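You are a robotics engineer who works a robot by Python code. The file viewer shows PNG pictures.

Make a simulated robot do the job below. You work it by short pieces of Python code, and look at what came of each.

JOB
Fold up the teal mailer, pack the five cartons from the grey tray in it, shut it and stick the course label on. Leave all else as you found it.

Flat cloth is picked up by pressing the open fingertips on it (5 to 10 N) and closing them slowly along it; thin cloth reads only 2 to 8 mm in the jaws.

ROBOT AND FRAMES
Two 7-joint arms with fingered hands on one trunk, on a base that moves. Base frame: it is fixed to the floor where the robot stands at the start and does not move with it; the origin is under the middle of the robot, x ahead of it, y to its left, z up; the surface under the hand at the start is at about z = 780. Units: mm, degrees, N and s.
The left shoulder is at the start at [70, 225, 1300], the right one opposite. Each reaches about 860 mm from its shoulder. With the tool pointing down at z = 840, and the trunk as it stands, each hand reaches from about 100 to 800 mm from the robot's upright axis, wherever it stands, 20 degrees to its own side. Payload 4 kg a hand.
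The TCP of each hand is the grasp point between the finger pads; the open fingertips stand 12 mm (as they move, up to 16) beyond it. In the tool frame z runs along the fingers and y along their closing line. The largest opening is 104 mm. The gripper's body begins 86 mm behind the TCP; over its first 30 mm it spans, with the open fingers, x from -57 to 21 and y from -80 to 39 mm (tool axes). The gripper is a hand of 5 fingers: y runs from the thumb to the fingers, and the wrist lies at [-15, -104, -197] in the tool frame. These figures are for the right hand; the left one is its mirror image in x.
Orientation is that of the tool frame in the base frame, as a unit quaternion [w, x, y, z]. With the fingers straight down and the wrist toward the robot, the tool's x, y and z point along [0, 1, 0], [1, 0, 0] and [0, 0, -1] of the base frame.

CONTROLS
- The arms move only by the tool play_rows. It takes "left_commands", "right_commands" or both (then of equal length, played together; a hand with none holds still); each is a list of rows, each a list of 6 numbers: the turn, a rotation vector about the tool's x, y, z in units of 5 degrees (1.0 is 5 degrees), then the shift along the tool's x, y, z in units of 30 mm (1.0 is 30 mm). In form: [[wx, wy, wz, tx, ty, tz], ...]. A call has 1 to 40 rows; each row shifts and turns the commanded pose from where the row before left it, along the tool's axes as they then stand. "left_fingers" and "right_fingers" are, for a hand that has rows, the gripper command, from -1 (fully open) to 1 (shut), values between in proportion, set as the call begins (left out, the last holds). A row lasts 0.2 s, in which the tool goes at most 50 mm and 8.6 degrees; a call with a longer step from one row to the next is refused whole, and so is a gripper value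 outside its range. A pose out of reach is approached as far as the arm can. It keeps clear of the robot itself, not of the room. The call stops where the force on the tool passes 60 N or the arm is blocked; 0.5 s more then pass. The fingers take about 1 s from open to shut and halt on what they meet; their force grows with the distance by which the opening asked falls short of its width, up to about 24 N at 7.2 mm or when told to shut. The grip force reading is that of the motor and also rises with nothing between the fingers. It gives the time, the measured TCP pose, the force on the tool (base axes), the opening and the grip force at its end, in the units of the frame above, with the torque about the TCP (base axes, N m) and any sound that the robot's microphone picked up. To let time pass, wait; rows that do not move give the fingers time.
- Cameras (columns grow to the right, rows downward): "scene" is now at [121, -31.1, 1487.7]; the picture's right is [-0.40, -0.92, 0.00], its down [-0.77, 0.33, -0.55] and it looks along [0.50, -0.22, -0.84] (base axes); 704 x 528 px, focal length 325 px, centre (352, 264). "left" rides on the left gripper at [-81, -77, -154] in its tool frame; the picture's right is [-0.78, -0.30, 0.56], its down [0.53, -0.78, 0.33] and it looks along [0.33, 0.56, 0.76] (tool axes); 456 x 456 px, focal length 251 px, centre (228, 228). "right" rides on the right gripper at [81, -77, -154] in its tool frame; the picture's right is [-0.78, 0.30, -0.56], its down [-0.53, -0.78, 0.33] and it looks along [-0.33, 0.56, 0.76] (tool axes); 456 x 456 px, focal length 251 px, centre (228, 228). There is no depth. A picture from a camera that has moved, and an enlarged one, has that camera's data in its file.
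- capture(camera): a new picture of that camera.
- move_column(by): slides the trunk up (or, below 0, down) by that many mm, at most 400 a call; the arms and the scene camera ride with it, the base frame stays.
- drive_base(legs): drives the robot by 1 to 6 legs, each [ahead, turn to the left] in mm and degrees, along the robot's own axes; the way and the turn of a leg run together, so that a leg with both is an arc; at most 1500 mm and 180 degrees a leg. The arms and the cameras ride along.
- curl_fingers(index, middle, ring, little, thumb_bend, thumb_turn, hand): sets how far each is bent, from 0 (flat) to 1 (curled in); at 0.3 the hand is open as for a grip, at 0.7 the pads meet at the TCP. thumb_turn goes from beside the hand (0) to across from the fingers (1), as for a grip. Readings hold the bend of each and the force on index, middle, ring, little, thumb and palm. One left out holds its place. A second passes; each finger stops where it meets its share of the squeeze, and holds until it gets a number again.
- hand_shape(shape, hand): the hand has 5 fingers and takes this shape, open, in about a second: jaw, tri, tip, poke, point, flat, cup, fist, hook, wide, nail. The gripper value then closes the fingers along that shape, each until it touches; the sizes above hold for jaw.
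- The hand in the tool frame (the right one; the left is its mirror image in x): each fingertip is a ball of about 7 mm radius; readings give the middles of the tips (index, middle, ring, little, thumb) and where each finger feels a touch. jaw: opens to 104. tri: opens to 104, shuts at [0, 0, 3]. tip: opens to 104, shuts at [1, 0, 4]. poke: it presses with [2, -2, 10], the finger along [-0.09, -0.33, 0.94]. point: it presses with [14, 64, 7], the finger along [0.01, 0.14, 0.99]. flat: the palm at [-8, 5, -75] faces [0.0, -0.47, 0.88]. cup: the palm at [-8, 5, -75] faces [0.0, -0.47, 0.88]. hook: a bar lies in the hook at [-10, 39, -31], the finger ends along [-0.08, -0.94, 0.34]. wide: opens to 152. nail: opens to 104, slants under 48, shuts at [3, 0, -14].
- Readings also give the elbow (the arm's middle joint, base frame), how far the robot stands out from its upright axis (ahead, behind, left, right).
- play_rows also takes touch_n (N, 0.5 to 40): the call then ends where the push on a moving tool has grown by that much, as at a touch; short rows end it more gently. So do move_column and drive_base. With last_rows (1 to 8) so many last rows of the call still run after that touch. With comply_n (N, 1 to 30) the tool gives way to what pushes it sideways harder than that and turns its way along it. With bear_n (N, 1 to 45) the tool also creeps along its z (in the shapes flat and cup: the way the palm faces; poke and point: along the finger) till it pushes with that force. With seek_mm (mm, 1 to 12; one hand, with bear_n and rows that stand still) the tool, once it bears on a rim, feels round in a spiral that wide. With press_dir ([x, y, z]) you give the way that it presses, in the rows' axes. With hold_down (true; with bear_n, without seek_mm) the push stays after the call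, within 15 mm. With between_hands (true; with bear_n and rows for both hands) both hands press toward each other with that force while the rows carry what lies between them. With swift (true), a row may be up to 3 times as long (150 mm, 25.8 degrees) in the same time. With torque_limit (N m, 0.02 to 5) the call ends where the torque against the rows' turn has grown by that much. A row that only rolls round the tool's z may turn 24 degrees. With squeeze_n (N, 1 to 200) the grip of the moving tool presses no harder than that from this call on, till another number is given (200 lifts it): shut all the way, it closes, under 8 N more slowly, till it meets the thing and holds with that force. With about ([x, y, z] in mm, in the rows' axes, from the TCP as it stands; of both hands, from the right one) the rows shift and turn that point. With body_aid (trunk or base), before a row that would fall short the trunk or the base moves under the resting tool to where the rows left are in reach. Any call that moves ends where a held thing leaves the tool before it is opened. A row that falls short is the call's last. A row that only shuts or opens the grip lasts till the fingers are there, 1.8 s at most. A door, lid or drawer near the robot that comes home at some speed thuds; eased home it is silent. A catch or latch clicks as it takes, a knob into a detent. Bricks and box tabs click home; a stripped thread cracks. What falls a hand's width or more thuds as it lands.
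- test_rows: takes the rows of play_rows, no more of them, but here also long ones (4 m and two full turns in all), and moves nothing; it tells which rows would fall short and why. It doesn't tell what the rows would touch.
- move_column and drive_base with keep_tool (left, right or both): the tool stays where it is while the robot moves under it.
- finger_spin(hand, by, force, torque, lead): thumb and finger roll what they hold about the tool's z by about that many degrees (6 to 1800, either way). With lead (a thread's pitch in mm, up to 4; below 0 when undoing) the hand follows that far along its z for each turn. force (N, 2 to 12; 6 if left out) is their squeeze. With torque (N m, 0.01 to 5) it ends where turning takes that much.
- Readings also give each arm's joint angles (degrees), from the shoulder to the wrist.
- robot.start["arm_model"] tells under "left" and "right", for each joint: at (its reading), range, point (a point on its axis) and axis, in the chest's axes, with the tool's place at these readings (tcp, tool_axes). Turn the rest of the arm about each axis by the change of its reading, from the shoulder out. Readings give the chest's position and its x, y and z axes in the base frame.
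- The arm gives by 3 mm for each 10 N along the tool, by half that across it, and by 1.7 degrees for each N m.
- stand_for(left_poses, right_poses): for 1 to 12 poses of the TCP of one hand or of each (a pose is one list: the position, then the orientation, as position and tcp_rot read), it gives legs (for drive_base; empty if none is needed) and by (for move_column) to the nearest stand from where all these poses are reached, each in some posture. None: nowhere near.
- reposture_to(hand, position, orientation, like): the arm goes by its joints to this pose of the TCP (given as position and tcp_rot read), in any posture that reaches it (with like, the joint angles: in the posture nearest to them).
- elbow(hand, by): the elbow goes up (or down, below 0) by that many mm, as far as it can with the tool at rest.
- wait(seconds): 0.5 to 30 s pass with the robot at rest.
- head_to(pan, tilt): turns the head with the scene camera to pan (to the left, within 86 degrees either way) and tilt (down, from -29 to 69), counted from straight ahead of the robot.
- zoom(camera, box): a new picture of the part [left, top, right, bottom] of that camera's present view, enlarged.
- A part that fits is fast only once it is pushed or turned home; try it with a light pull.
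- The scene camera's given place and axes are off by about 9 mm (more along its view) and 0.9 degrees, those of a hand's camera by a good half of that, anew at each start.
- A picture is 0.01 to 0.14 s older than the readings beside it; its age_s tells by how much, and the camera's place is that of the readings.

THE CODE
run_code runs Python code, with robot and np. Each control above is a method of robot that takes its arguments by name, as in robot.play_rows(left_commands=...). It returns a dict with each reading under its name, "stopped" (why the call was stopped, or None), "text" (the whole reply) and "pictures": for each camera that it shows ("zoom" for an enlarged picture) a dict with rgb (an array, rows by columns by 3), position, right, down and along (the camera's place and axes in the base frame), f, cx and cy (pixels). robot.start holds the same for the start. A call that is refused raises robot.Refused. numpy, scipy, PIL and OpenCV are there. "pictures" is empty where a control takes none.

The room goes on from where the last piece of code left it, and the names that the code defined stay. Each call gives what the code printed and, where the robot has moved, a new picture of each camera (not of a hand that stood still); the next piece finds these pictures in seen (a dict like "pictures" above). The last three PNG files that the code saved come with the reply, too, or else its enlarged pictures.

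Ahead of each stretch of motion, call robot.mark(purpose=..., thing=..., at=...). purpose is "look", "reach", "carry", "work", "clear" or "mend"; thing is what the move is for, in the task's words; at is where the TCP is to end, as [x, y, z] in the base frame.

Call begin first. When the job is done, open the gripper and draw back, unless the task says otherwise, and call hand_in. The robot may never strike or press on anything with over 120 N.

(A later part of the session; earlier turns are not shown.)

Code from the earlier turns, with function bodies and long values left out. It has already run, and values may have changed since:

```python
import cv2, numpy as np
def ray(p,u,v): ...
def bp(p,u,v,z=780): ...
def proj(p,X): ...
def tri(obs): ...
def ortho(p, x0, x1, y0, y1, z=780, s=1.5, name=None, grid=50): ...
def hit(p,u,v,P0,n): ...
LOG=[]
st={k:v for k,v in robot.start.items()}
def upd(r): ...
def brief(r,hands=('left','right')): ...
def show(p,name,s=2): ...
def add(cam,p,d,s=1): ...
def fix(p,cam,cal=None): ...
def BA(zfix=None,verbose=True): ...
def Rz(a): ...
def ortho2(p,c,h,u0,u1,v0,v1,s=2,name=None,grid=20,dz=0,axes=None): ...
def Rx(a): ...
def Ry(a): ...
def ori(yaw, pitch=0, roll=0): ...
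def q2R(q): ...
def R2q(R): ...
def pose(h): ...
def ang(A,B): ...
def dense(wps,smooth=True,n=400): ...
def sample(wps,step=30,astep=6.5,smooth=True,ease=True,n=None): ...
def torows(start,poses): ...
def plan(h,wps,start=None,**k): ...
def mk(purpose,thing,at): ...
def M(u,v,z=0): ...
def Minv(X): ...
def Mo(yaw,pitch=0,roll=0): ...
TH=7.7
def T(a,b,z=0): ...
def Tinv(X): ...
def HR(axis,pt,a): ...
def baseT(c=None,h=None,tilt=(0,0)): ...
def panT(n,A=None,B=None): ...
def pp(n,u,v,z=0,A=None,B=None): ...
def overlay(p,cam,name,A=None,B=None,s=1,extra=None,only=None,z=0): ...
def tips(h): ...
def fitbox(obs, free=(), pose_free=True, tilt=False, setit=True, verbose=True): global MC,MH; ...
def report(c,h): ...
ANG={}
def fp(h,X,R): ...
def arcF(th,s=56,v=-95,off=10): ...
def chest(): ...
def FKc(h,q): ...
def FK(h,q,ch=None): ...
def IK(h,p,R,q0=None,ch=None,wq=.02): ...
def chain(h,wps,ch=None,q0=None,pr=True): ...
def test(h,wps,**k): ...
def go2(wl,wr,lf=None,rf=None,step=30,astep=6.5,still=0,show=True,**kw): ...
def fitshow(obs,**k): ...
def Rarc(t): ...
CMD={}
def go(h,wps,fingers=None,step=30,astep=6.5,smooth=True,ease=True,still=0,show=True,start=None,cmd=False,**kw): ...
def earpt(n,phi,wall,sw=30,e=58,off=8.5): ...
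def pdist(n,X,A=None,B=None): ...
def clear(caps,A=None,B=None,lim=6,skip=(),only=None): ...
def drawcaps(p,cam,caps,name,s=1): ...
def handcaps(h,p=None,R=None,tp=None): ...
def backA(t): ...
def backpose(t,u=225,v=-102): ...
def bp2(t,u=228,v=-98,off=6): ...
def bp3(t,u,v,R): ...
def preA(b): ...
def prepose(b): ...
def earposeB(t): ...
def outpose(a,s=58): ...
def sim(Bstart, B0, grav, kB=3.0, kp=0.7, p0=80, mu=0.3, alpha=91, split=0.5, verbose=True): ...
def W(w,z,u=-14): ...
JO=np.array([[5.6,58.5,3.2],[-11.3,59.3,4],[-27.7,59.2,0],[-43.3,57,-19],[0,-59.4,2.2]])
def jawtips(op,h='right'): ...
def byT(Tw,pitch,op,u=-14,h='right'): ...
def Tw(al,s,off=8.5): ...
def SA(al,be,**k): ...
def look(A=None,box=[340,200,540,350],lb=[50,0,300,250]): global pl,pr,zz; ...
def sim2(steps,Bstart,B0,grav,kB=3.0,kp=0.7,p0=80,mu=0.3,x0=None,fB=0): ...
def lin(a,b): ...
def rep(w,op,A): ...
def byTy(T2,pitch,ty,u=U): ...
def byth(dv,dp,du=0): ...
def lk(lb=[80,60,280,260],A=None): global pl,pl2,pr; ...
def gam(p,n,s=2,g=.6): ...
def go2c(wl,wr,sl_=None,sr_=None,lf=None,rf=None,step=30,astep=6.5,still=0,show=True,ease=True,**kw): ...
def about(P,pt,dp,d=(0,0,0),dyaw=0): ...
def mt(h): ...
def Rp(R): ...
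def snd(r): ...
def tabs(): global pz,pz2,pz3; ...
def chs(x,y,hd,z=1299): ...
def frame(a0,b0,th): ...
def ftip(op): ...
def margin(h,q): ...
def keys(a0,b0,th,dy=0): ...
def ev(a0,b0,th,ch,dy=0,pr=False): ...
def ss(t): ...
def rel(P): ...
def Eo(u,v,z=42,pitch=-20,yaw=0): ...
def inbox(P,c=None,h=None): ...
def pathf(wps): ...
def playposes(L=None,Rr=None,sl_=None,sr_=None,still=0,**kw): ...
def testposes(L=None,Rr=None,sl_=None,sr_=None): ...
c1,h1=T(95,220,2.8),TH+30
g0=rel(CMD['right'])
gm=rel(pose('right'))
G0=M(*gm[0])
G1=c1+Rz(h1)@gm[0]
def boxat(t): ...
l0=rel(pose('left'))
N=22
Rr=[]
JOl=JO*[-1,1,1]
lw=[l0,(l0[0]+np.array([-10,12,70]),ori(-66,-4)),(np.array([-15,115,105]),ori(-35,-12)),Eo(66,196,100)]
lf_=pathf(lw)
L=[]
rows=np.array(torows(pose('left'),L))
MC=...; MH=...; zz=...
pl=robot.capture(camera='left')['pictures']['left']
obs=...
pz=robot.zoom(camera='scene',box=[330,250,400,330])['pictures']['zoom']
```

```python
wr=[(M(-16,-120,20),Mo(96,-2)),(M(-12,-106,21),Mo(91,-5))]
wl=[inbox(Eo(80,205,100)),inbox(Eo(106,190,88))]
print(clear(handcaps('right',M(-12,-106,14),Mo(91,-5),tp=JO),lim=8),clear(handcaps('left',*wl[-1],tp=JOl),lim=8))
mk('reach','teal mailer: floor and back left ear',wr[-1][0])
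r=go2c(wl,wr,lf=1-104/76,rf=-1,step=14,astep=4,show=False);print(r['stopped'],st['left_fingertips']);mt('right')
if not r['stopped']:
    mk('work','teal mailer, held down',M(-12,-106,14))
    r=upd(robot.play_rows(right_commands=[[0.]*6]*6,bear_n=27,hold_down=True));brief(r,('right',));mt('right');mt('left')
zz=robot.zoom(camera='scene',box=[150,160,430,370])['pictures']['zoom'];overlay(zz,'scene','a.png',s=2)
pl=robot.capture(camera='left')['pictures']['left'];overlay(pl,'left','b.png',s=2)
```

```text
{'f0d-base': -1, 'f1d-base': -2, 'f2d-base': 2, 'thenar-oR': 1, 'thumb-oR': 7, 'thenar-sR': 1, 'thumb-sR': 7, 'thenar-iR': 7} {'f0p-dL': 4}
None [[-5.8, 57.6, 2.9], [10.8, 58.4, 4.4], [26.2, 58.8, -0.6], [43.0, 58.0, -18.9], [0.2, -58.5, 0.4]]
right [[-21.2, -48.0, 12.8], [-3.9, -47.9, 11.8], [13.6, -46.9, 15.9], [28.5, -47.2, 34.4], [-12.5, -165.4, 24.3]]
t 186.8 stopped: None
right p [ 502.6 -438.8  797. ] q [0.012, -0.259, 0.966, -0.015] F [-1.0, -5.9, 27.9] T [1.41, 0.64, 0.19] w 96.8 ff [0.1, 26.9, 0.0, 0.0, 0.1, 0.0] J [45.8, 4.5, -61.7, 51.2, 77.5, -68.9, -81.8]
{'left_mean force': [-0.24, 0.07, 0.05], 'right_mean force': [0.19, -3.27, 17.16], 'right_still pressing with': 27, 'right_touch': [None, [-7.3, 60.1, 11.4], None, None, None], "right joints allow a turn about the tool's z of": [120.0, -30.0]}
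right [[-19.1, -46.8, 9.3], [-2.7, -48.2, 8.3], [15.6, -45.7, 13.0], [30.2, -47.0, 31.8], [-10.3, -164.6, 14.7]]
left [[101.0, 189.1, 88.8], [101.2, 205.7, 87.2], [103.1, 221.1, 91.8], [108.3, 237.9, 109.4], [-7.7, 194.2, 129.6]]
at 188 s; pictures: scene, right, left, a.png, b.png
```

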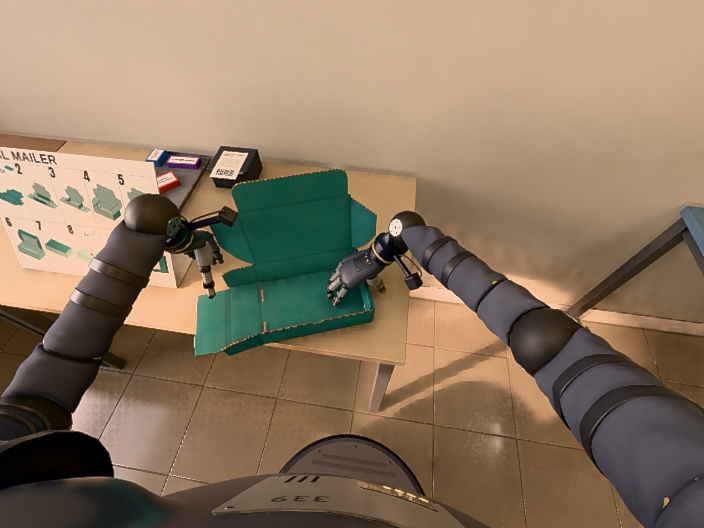

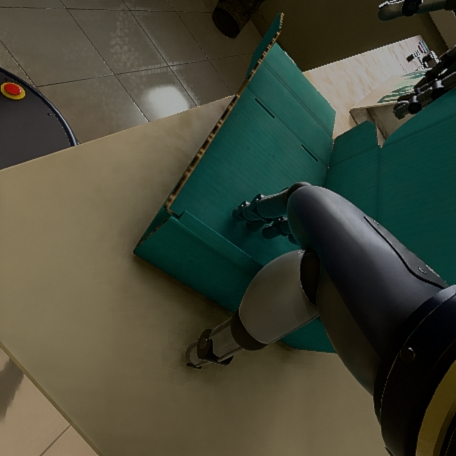

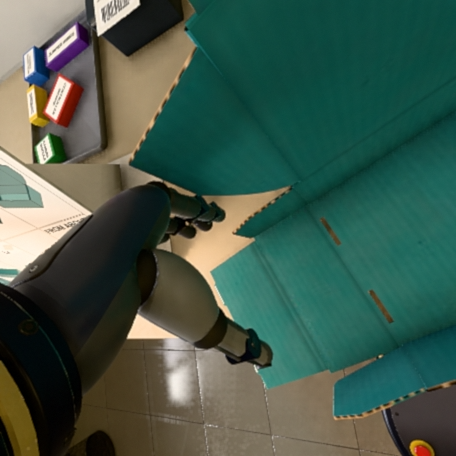

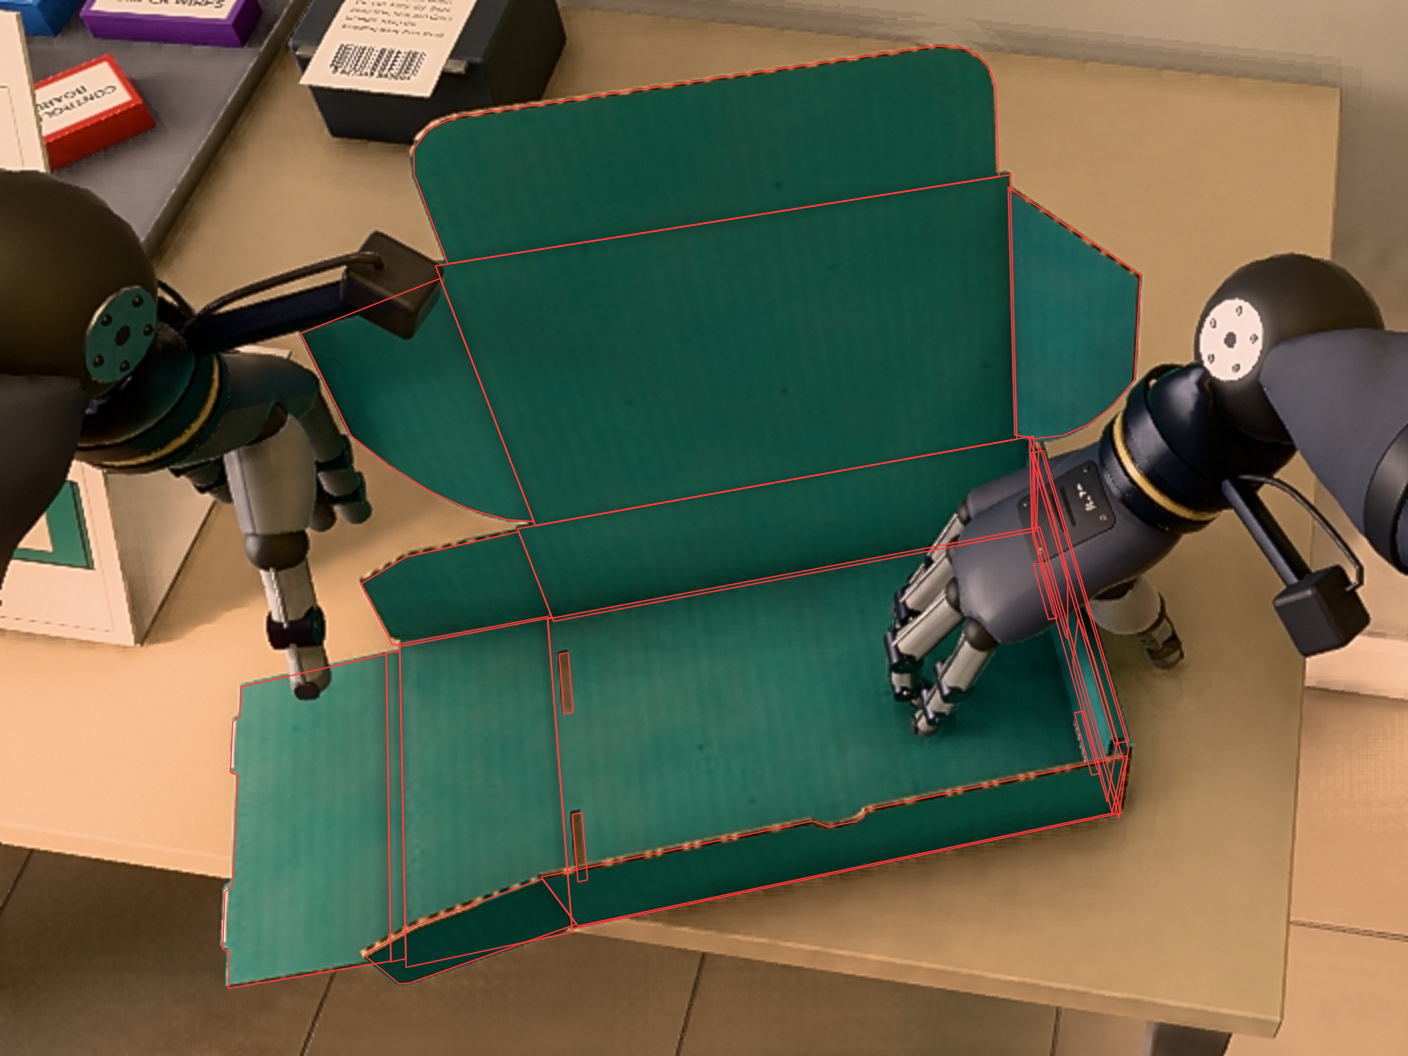

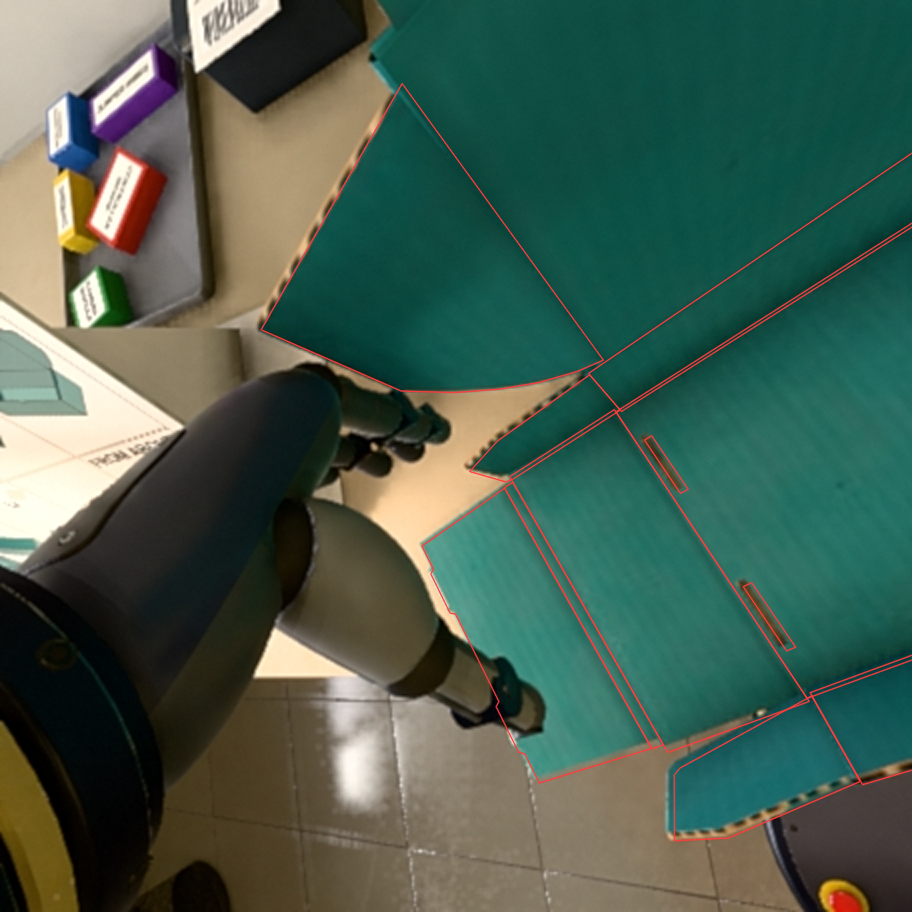

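```python
PK={}
PK['trayL1']=robot.zoom(camera='left',box=[0,10,160,170])['pictures']['zoom'];gam(PK['trayL1'],'a.png',g=.85)
PK['trayS1']=robot.zoom(camera='scene',box=[130,125,270,230])['pictures']['zoom'];gam(PK['trayS1'],'b.png',g=.9)
CMD['left']=pose('left')
def earP(n,phi,e=60,z=42,off=8.5):
    A=dict(ANG);A[n]=phi;s=-1 if n[1]=='F' else 1
    a=Minv(pp(n,s*(81.5+42),122.5+e,-2.7-off,A));return a
for n in('eBL','eFL'):
    print(n,[earP(n,ph).round(0).tolist() for ph in(0,45,90,120,152)])
def EP(n,phi,e=60,dz=0,pitch=-20,yaw=0):
    a=earP(n,phi,e);return inbox(Eo(a[0],a[1],40+dz,pitch,yaw))
wb=[inbox(Eo(104,187,48)),EP('eBL',5,62)]+[EP('eBL',ph) for ph in(25,45,65,85,105,125,140,153)]
for ph,w in zip((0,5,25,45,65,85,105,125,140,153),wb): print(ph,clear(handcaps('left',*w),dict(ANG,eBL=ph),lim=8))
wf=[inbox(Eo(-106,183,48)),EP('eFL',-3,62)]+[EP('eFL',ph) for ph in(20,45,65,85,105,125,140,153)]
for ph,w in zip((-8,-3,20,45,65,85,105,125,140,153),wf): print(ph,clear(handcaps('left',*w),dict(ANG,eFL=ph,eBL=82),lim=8))
_=chain('left',wb[::3]+wf[::3])
test('left',wb+[inbox(Eo(30,100,90)),inbox(Eo(-106,183,85))]+wf)
```

```text
eBL [[97.0, 183.0, 39.0], [52.0, 172.0, 45.0], [27.0, 132.0, 48.0], [30.0, 101.0, 47.0], [50.0, 74.0, 45.0]]
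eFL [[-95.0, 183.0, 40.0], [-49.0, 172.0, 43.0], [-25.0, 132.0, 45.0], [-28.0, 101.0, 45.0], [-48.0, 74.0, 43.0]]
0 {'f0d-eBL': 7, 'f1d-eBL': 8, 'f0p-dL': 6, 'palm-dL': 6}
5 {'f0m-eBL': 4, 'f0d-eBL': 0, 'f1d-eBL': 2}
25 {'f0m-eBL': 4, 'f0d-eBL': 1}
45 {'f0m-eBL': 3, 'f0d-eBL': 1}
65 {'f0m-eBL': 2, 'f0d-eBL': 2}
85 {'f0p-eBL': 7, 'f0m-eBL': 1, 'f0d-eBL': 2}
105 {'thumb-F': 4, 'thumb-eFL': 6, 'f0p-eBL': 6, 'f0m-eBL': 0, 'f0d-eBL': 1}
125 {'thumb-F': 7, 'f0p-eBL': 6, 'f0m-eBL': -2, 'f0d-eBL': -1, 'f1m-eBL': 8}
140 {'f0p-eBL': 7, 'f0m-eBL': -3, 'f0d-eBL': -2, 'f1p-eBL': 7, 'f1m-eBL': 3, 'f1d-eBL': 4}
153 {'f0m-eBL': -3, 'f0d-eBL': -2, 'f1p-eBL': 5, 'f1m-eBL': -2, 'f1d-eBL': 0, 'f2m-eBL': 8}
-8 {'f0m-eFL': 0, 'f0d-eFL': 0, 'f1m-eFL': 3, 'f1d-eFL': -2}
-3 {'f0m-eFL': -7, 'f0d-eFL': -6, 'f1m-eFL': -3, 'f1d-eFL': -7}
20 {'f0m-eFL': -6, 'f0d-eFL': -5, 'f1m-eFL': -4, 'f1d-eFL': -3}
45 {'f0m-eFL': -4, 'f0d-eFL': -3, 'f1m-eFL': 4, 'f1d-eFL': 5}
65 {'f0m-eFL': -2, 'f0d-eFL': -1}
85 {'f0m-eFL': 0, 'f0d-eFL': 1}
105 {'f0m-eFL': 3, 'f0d-eFL': 1}
125 {'f0m-eFL': 5, 'f0d-eFL': 1}
140 {'f0m-eFL': 6, 'f0d-eFL': 1}
153 {'f0m-eFL': 7, 'f0d-eFL': 0, 'f1d-eFL': 8}
q [  7.  33.  -8. 102.  25. -88.  33.] e 0.0 elb [  71. -132. 1027.] wr [ 378. -149. 1075.]
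q [ -1.  32.  -9. 111.  22. -89.  38.] e 0.0 elb [  36. -144. 1018.] wr [ 339. -188. 1067.]
q [  1.  26. -16. 113.  15. -93.  43.] e 0.0 elb [  50. -173. 1002.] wr [ 344. -248. 1067.]
q [  9.  21. -20. 107.  12. -94.  44.] e 0.0 elb [  94. -194.  996.] wr [ 386. -274. 1067.]
q [-30.  31.  -6. 136.  11. -88.  45.] e 0.0 elb [-101. -170. 1042.] wr [ 196. -254. 1075.]
q [-18.  30.  -7. 127.  15. -89.  43.] e 0.0 elb [ -48. -166. 1020.] wr [ 251. -237. 1067.]
q [ -7.  24. -15. 122.  10. -95.  44.] e 0.0 elb [   8. -192.  996.] wr [ 299. -273. 1067.]
q [ -6.  19. -21. 122.   3. -98.  47.] e 0.0 elb [  17. -220.  985.] wr [ 299. -322. 1067.]
every row is in reach
at 193 s; pictures: scene, a.png, b.png
```

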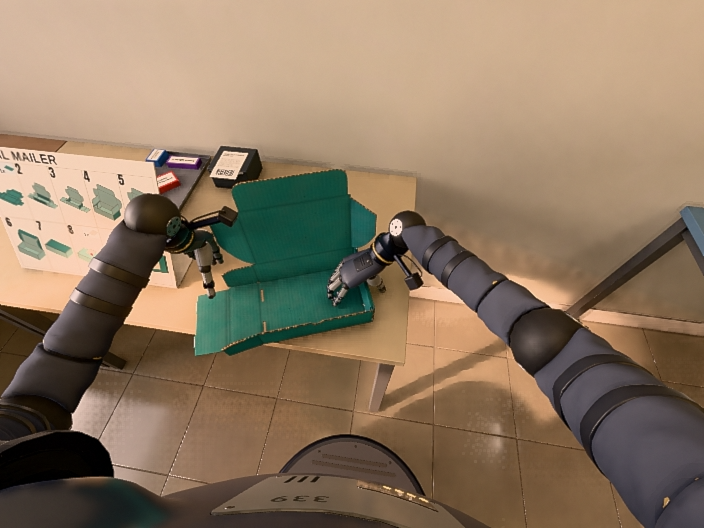

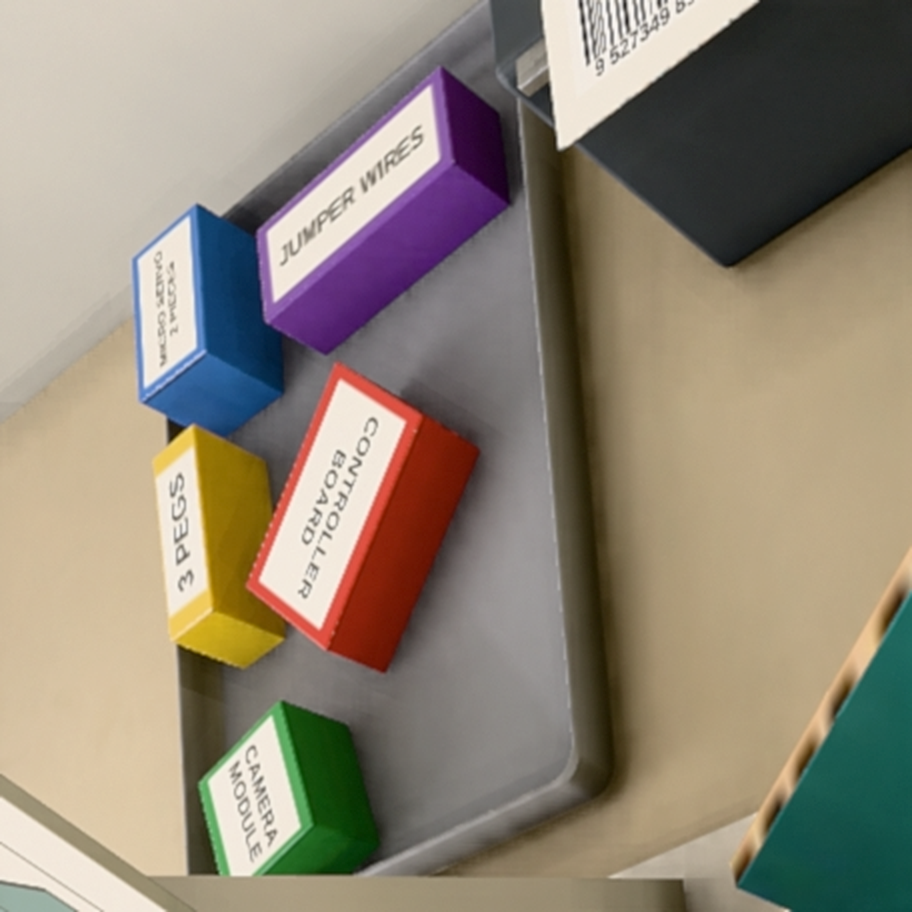

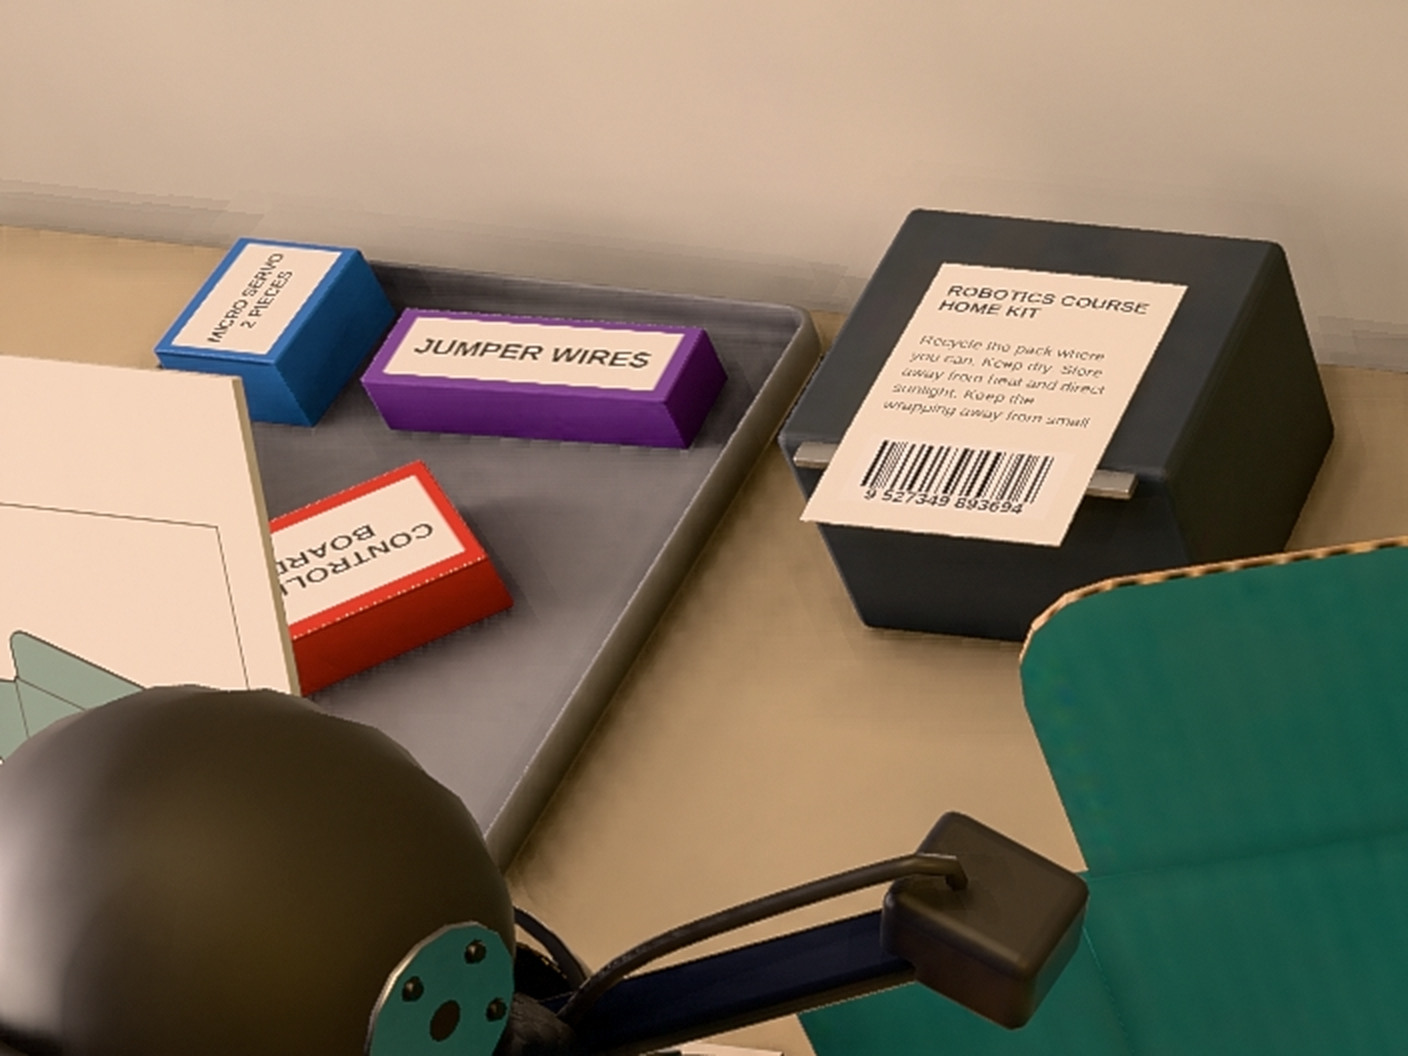

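```python
wb=[inbox(Eo(105,187,52)),EP('eBL',5,62,2,-21)]+[EP('eBL',ph,60,2,-23) for ph in(25,45,65,85,105,125,140,151)]
mk('work','back left ear of the teal mailer',wb[-1][0])
r=go('left',wb,cmd=True,step=17,astep=4);mt('left');print(st['right_wrist_force'])
zz=robot.zoom(camera='scene',box=[150,160,430,370])['pictures']['zoom'];overlay(zz,'scene','a.png',s=2,A=dict(ANG,eBL=153))
pl=robot.capture(camera='left')['pictures']['left'];overlay(pl,'left','b.png',s=2,A=dict(ANG,eBL=153))
```

```text
t 196.7 stopped: None
left p [ 420.6 -270.1  851.2] q [-0.102, 0.501, 0.842, -0.173] F [-0.4, -0.3, 0.6] T [0.0, -0.07, 0.01] w 97.5 ff [0.1, 1.1, 0.1, 0.1, 0.0, 0.1] J [11.0, 22.1, -19.6, 105.0, 15.9, -96.8, 42.7]
{'left_touch': [None, [7.7, 72.9, -27.6], None, None, None], 'right_still pressing with': 27, 'right_touch': [None, [-8.7, 61.9, 11.2], None, None, None], "left joints allow a turn about the tool's z of": [210.0, -50.0]}
 rows 14 err [1.3 1.5 0.6] 0.4
left [[49.8, 75.4, 43.1], [50.0, 92.0, 41.4], [52.4, 107.3, 45.8], [59.0, 124.1, 62.9], [-56.0, 82.1, 91.0]]
[-0.5, -8.4, 27.6]
at 198 s; pictures: scene, left, a.png, b.png
```

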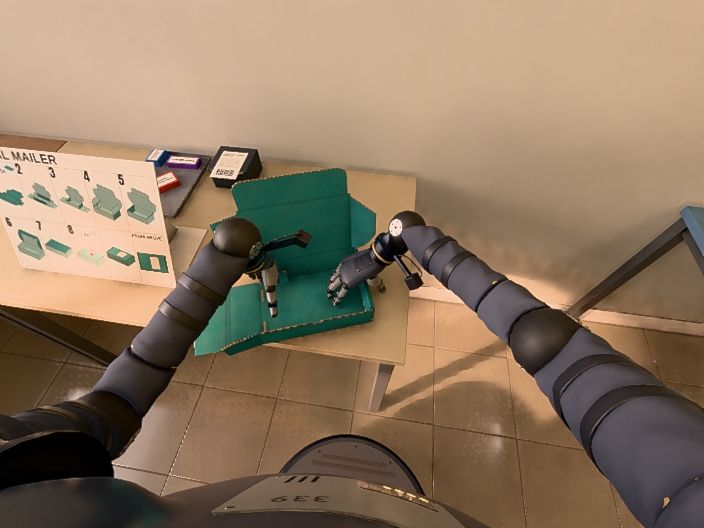

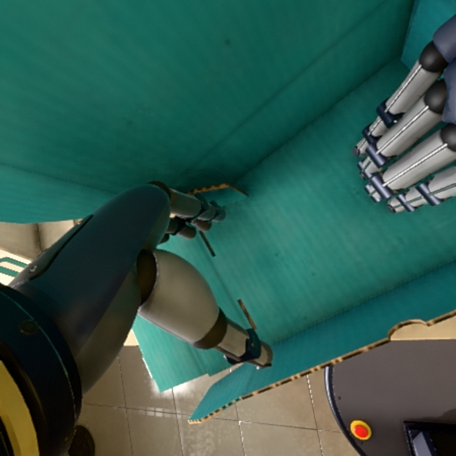

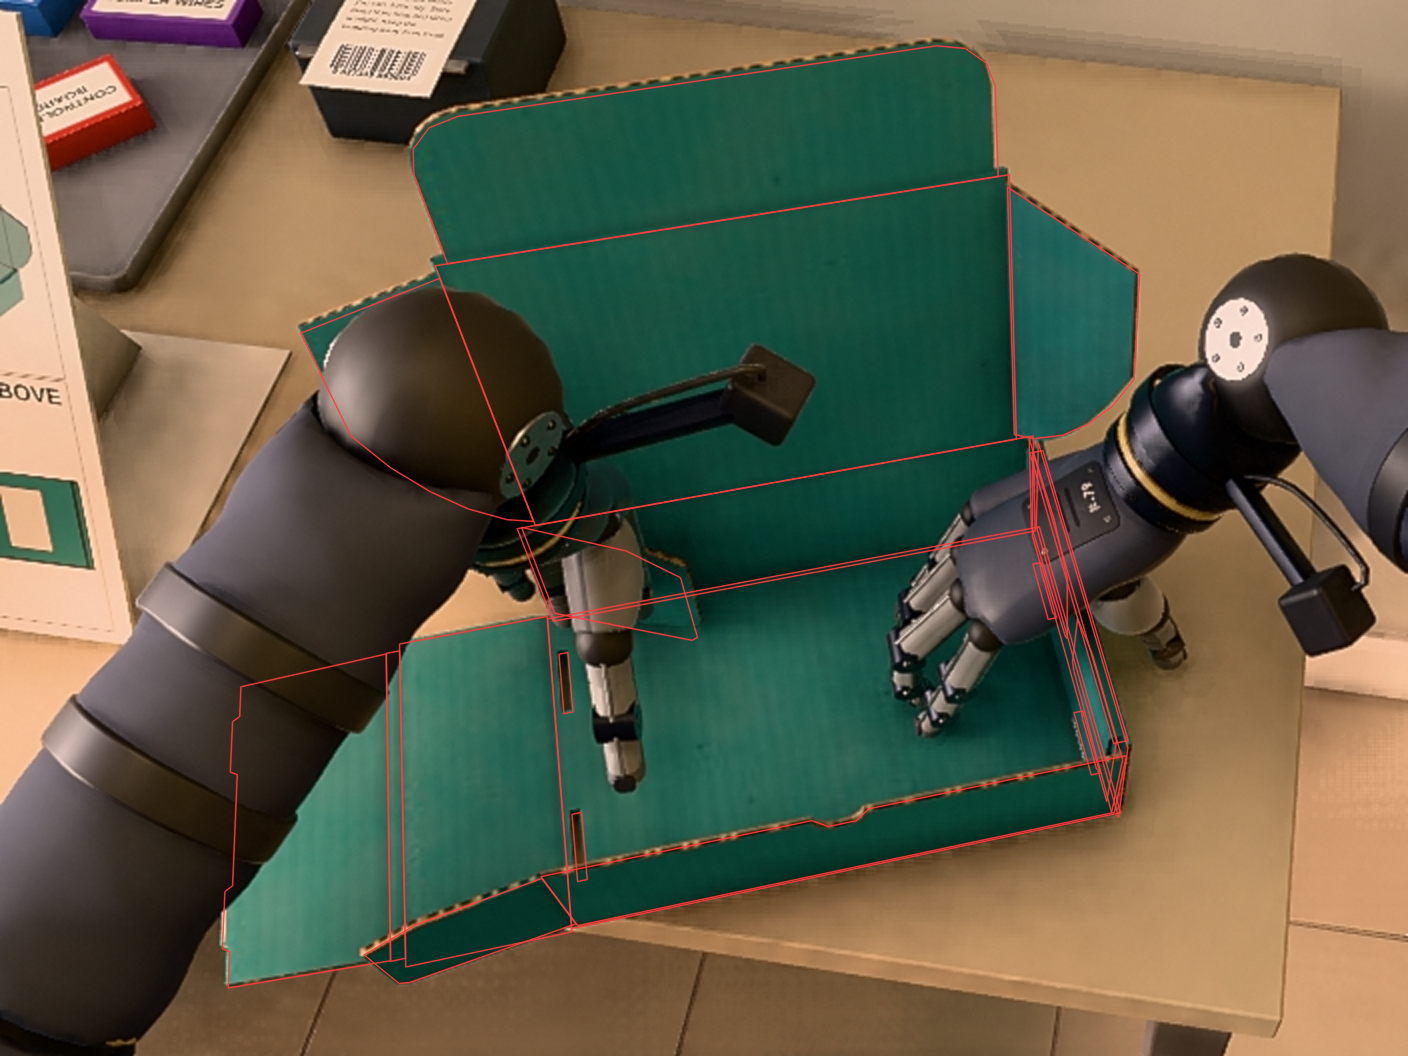

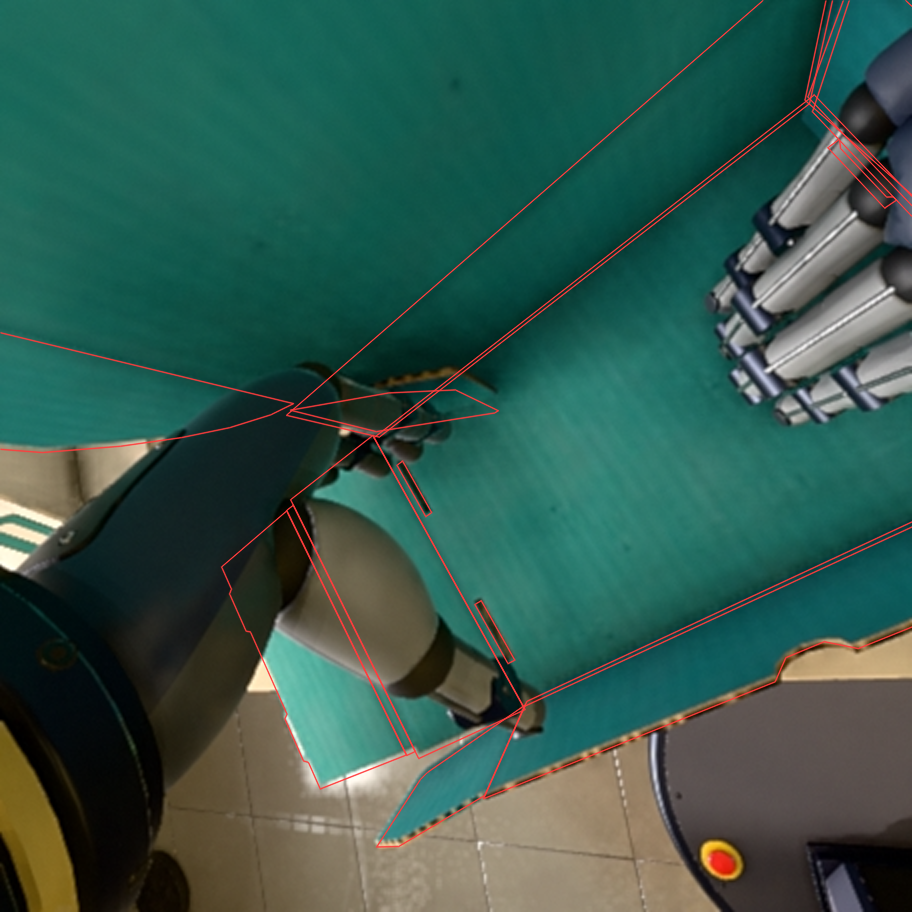

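```python
wf=[inbox(Eo(22,88,62,-22)),inbox(Eo(-15,120,92,-18)),inbox(Eo(-85,172,90,-11)),inbox(Eo(-115,184,62,-8)),inbox(Eo(-108,184,42,-8))]+[EP('eFL',ph,60,0,-8-ph/15) for ph in(5,25,45,65,85,105,125,142,157)]
for ph,w in zip((-8,)*5+(5,25,45,65,85,105,125,142,157),wf): print(ph,clear(handcaps('left',*w),dict(ANG,eFL=ph,eBL=85),lim=6),end=';')
mk('work','front left ear of the teal mailer',wf[-1][0])
r=go('left',wf,cmd=True,step=21,astep=4);mt('left');print(st['right_wrist_force'])
A=dict(ANG,eBL=85,eFL=157)
zz=robot.zoom(camera='scene',box=[150,160,430,370])['pictures']['zoom'];overlay(zz,'scene','a.png',s=2,A=A)
pl=robot.capture(camera='left')['pictures']['left'];overlay(pl,'left','b.png',s=2,A=A)
```

```text
-8 {'f2d-eBL': 0};-8 {};-8 {};-8 {};-8 {'f0m-eFL': 3, 'f0d-eFL': 4, 'f1m-eFL': 0, 'f1d-eFL': -1};5 {'f0m-eFL': -3, 'f0d-eFL': -2, 'f1m-eFL': -4, 'f1d-eFL': -4};25 {'f0m-eFL': -3, 'f0d-eFL': -2, 'f1m-eFL': 0, 'f1d-eFL': 1};45 {'f0m-eFL': -2, 'f0d-eFL': -1, 'f1m-eFL': 5};65 {'f0m-eFL': -1, 'f0d-eFL': 0};85 {'f0m-eFL': 0, 'f0d-eFL': 1};105 {'f0m-eFL': 2, 'f0d-eFL': 1};125 {'f0m-eFL': 4, 'f0d-eFL': 1};142 {'f0m-eFL': 6, 'f0d-eFL': 0};157 {'f0d-eFL': 0};t 203.1 stopped: None
left p [ 332.  -323.4  847.2] q [-0.083, 0.503, 0.849, -0.139] F [0.4, 0.3, -1.6] T [0.02, -0.01, 0.02] w 98.9 ff [0.6, 0.0, 0.1, 0.0, 0.0, 0.1] J [-5.4, 21.6, -24.6, 123.2, 3.2, -96.8, 50.7]
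{'left_touch': [[-9.5, 52.6, 4.5], None, None, None, None], 'right_still pressing with': 27, 'right_touch': [None, [-7.6, 62.4, 10.9], None, None, None], "left joints allow a turn about the tool's z of": [250.0, -40.0]}
 rows 23 err [1.4 1.4 2.9] 0.3
left [[-50.8, 69.9, 44.0], [-50.6, 88.8, 42.7], [-49.3, 103.7, 46.2], [-44.2, 120.5, 63.8], [-160.9, 78.0, 82.7]]
[0.2, -9.2, 27.6]
at 204 s; pictures: scene, left, a.png, b.png
```

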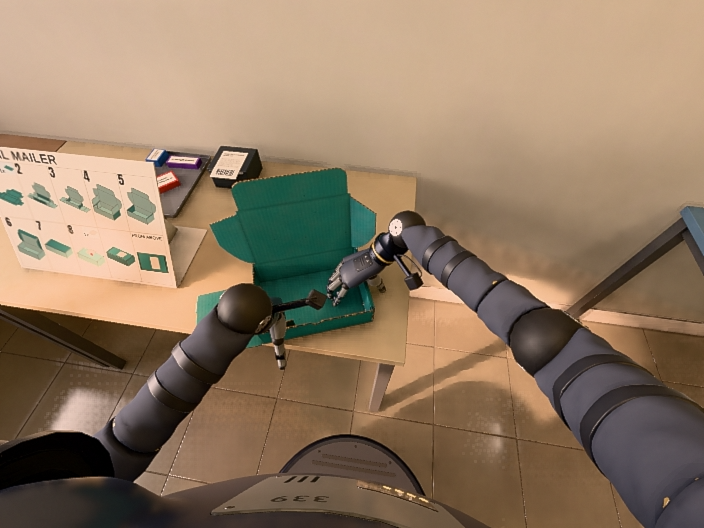

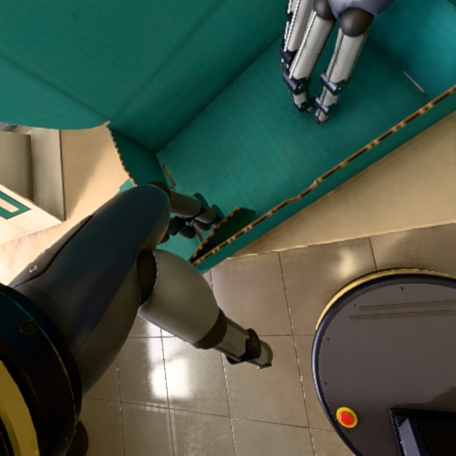

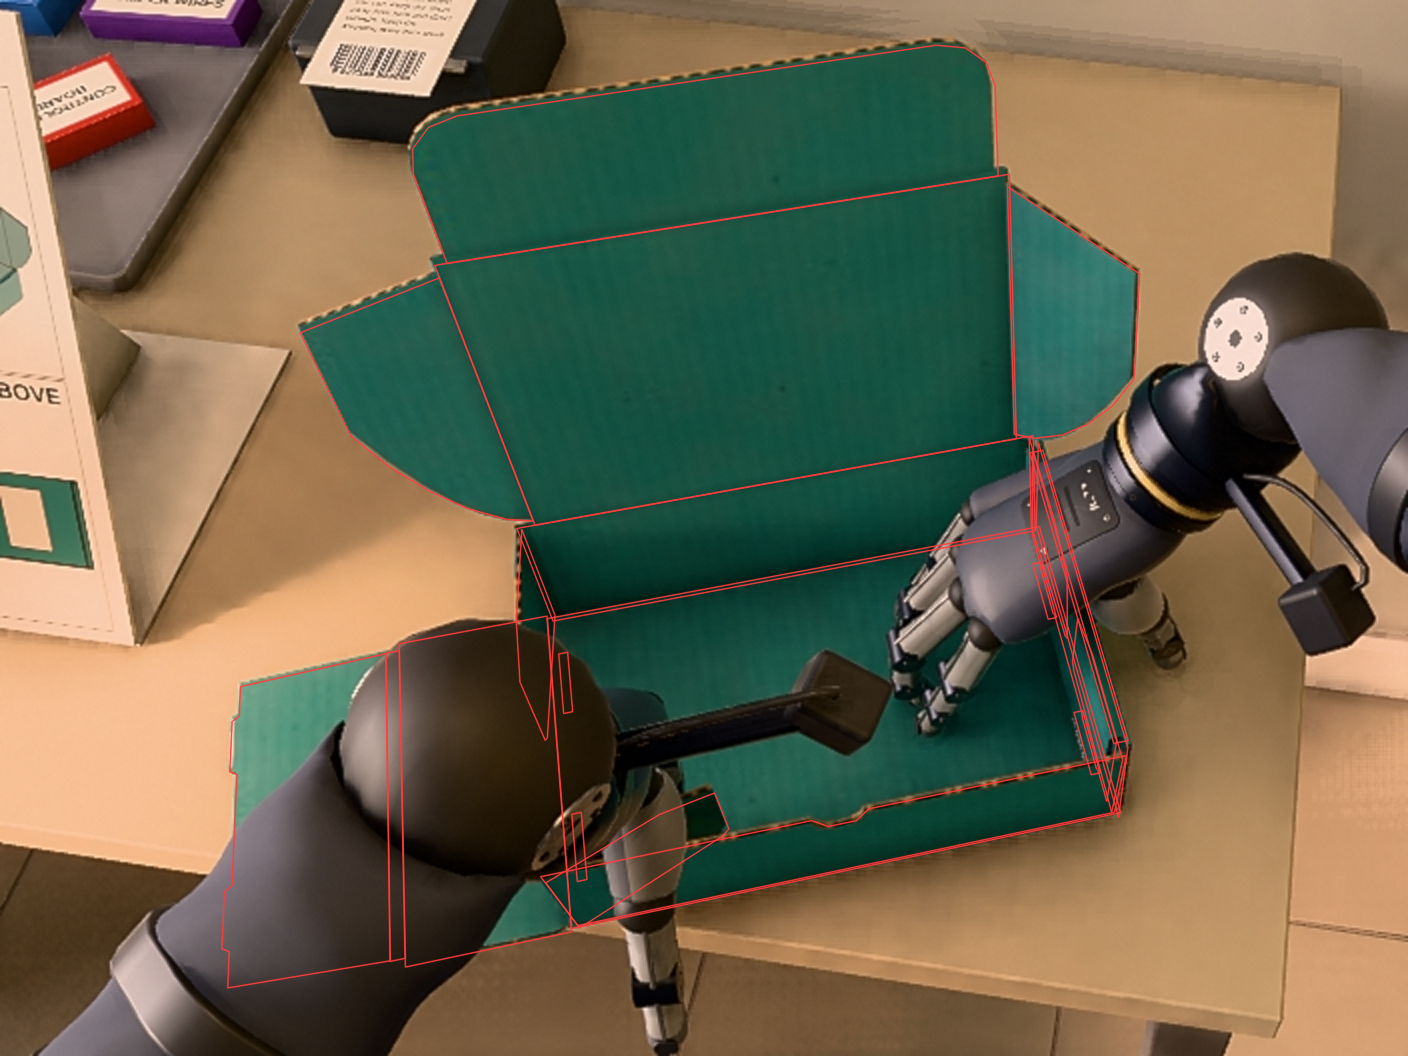

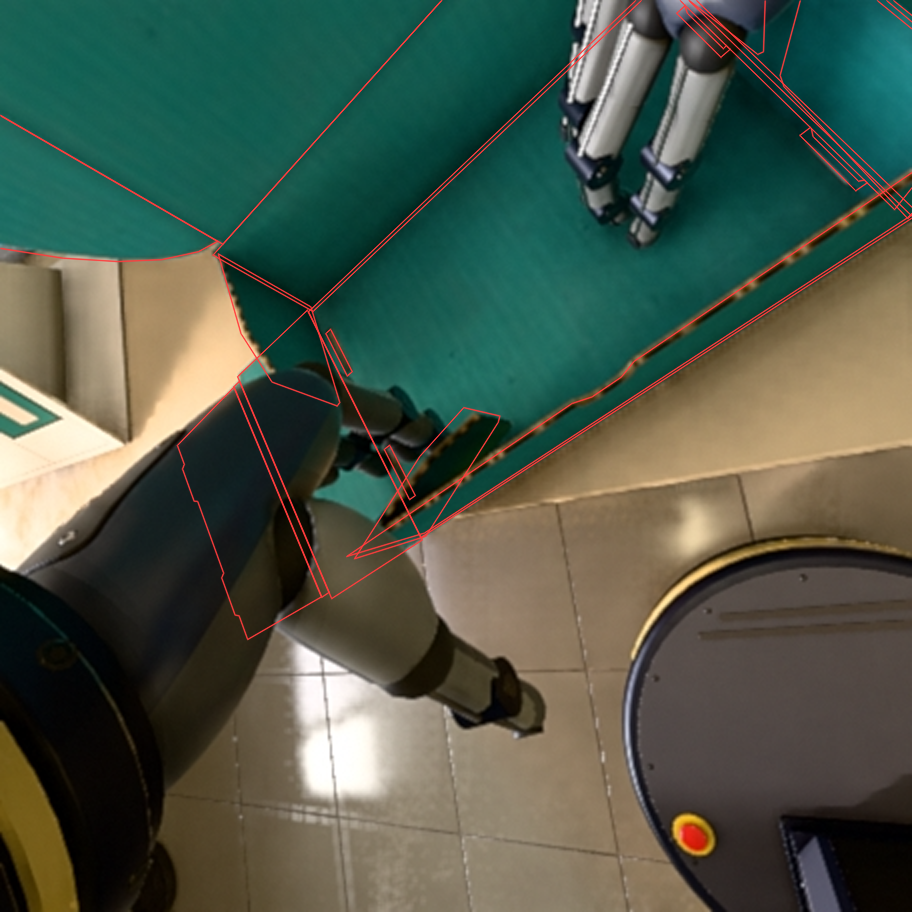

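```python
ANG.update(eFL=85,eBL=85)
WO=np.array([[-5.7,83.3,-15.2],[10.7,83,-13.2],[26.6,83,-16.9],[44.6,75.2,-35.8],[-1.1,-84.8,-15.4]])
def ltips(op):
    if op>104: return JOl+(WO-JOl)*(op-104)/48
    return jawtips(op,'left')
def LF(u,v,z,yaw,pitch,op=152):
    t=ltips(op);R=Mo(yaw,pitch);return (M(u,v,z)-R@((t[0]+t[1])/2),R)
def tabclear(caps):
    o={}
    for a,b,r_,n in caps:
        X=np.array([Tinv(x) for x in np.linspace(a,b,8)])
        d=np.sqrt(np.maximum(-X[:,0],0)**2+np.maximum(-X[:,1],0)**2+np.maximum(np.maximum(X[:,2],-35-X[:,2]),0)**2).min()-r_
        if d<20:o[n]=min(o.get(n,99),int(round(d)))
    return o
def vz(al,s,off=9):
    a=np.radians(al);return 125.5+s*np.cos(a)+off*np.sin(a),-1.3+s*np.sin(a)-off*np.cos(a)
def topz(be,r_=40,off=9):
    b=np.radians(be);return 125.5-(r_*np.sin(b)-off*np.cos(b)),70.5+r_*np.cos(b)+off*np.sin(b)
wa=[inbox(Eo(-30,92,72,-15)),LF(-12,150,96,-12,-6),LF(-45,245,70,-35,8),LF(-88,290,5,-52,20),LF(-80,272,-27,-55,22),LF(-61,243,-27,-55,22)]
w1=[LF(-59,243,-5,-56,23),LF(-52,*vz(15,118),-62,25),LF(-42,*vz(30,118),-70,28),LF(-34,*vz(45,118),-78,31),LF(-28,*vz(60,118),-85,35)]
w2=[LF(-24,*vz(75,118),-88,39,100),LF(-22,*vz(90,118),-90,42,100)]
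w3=[LF(-22,*topz(22,42),-90,44,48),LF(-22,*topz(45,42),-90,44,48)]
for w,op,al,be in zip(wa+w1+w2+w3,[104]+[152]*10+[100]*2+[48]*2,[0]*6+[2,15,30,45,60,75,90,90,90],[0]*13+[22,45]):
    c=handcaps('left',*w,tp=ltips(op));print(al,be,clear(c,dict(ANG,oL=al,sL=be),lim=6),tabclear(c),Minv(w[0]+w[1]@ltips(op)[4]).round(0))
for t in np.linspace(0,1,16):
    w=pathf([CMD['left']]+wa)(t);c=handcaps('left',*w,tp=WO);print(clear(c,lim=6),tabclear(c),end=';')
_=chain('left',(wa+w1+w2+w3)[1::2]);test('left',wa+w1+w2+w3)
```

```text
0 0 {'f2d-eFL': 0} {} [-144.   98.  103.]
0 0 {} {} [-176.  181.  115.]
0 0 {} {} [-183.  338.   48.]
0 0 {} {} [-188.  412.  -51.]
0 0 {'f1m-iL': 4, 'f1d-iL': 5} {} [-173.  398.  -89.]
0 0 {'f0p-iL': 3, 'f0m-iL': -1, 'f0d-iL': 3, 'f1p-iL': -2, 'f1m-iL': -9, 'f1d-iL': -1, 'f2p-iL': 4, 'f2m-iL': -7, 'f2d-iL': -1, 'f3d-iL': 1} {'f1d': 18, 'f2d': 11, 'f3d': 13} [-154.  369.  -89.]
2 0 {'f0m-iL': -3, 'f0d-iL': -8, 'f1m-iL': 0, 'f1d-iL': -8, 'f2m-iL': 0, 'f2d-iL': -8, 'f3d-iL': 1} {'f1d': 16, 'f2d': 9, 'f3d': 16} [-149.  370.  -70.]
15 0 {'f0p-iL': -2, 'f0m-iL': -7, 'f0d-iL': -8, 'f1p-iL': 6, 'f1m-iL': -4, 'f1d-iL': -8, 'f2m-iL': -8, 'f2d-iL': -8, 'f3d-iL': 0} {'f2d': 20} [-127.  375.  -49.]
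30 0 {'f0p-iL': 2, 'f0m-iL': -5, 'f0d-iL': -4, 'f1p-iL': 3, 'f1m-iL': -9, 'f1d-iL': -8, 'f2m-iL': -3, 'f2d-iL': -2, 'f3d-iL': 4} {} [-96. 371. -28.]
45 0 {'f0m-iL': 2, 'f0d-iL': -1, 'f1m-iL': -4, 'f1d-iL': -3, 'f2m-iL': 4, 'f2d-iL': 4} {} [-68. 356. -10.]
60 0 {'f0d-iL': 0, 'f1m-iL': 2, 'f1d-iL': 1, 'f2d-iL': 3} {} [-44. 330.   1.]
75 0 {'f0d-iL': 1, 'f1m-iL': 0, 'f1d-iL': 0, 'f2d-iL': 3} {} [-30. 254.  39.]
90 0 {'f0d-iL': 1, 'f1d-iL': 0, 'f2d-iL': 3} {} [-25. 220.  41.]
90 22 {'f0d-iL': 1, 'f1m-iL': 4, 'f1d-iL': 0, 'f2d-iL': 4} {} [-25. 164.  70.]
90 45 {'f0d-iL': 1, 'f1d-iL': 1, 'f2d-iL': 5} {} [-25. 148.  64.]
{'f3d-eFL': 1} {};{} {};{} {};{} {};{} {};{} {};{} {};{} {};{} {};{} {};{} {};{} {};{} {};{} {};{'f1m-iL': 1, 'f1d-iL': 2} {};{'f0p-iL': 3, 'f0m-iL': -1, 'f0d-iL': 3, 'f1p-iL': -2, 'f1m-iL': -9, 'f1d-iL': -1, 'f2p-iL': 4, 'f2m-iL': -7, 'f2d-iL': -1, 'f3d-iL': 1} {'f1d': 18, 'f2d': 11, 'f3d': 13};q [-23.  39. -12. 135.   9. -76.  44.] e 0.0 elb [ -68. -127. 1052.] wr [ 215. -252. 1080.]
q [-50.  56.  -6.  85.  -0.  33.  33.] e 0.0 elb [-125.  -68. 1161.] wr [ 30. -24. 896.]
q [-33.  52. -17.  78.  -7.  33.  36.] e 0.0 elb [ -90.  -78. 1113.] wr [ 79. -39. 855.]
q [-34.  59. -17.  80.  -7.  39.  39.] e 0.0 elb [ -76.  -51. 1143.] wr [ 99.  -8. 890.]
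q [-19.  64. -24.  75. -16.  55.  48.] e 0.0 elb [ -29.  -32. 1148.] wr [170.  32. 919.]
q [ -6.  63. -28.  78. -22.  62.  56.] e 0.0 elb [   2.  -30. 1139.] wr [242.  14. 948.]
q [ -0.  58. -31.  82. -24.  59.  59.] e 0.0 elb [  21.  -44. 1114.] wr [282. -34. 946.]
every row is in reach
at 206 s; pictures: scene
```

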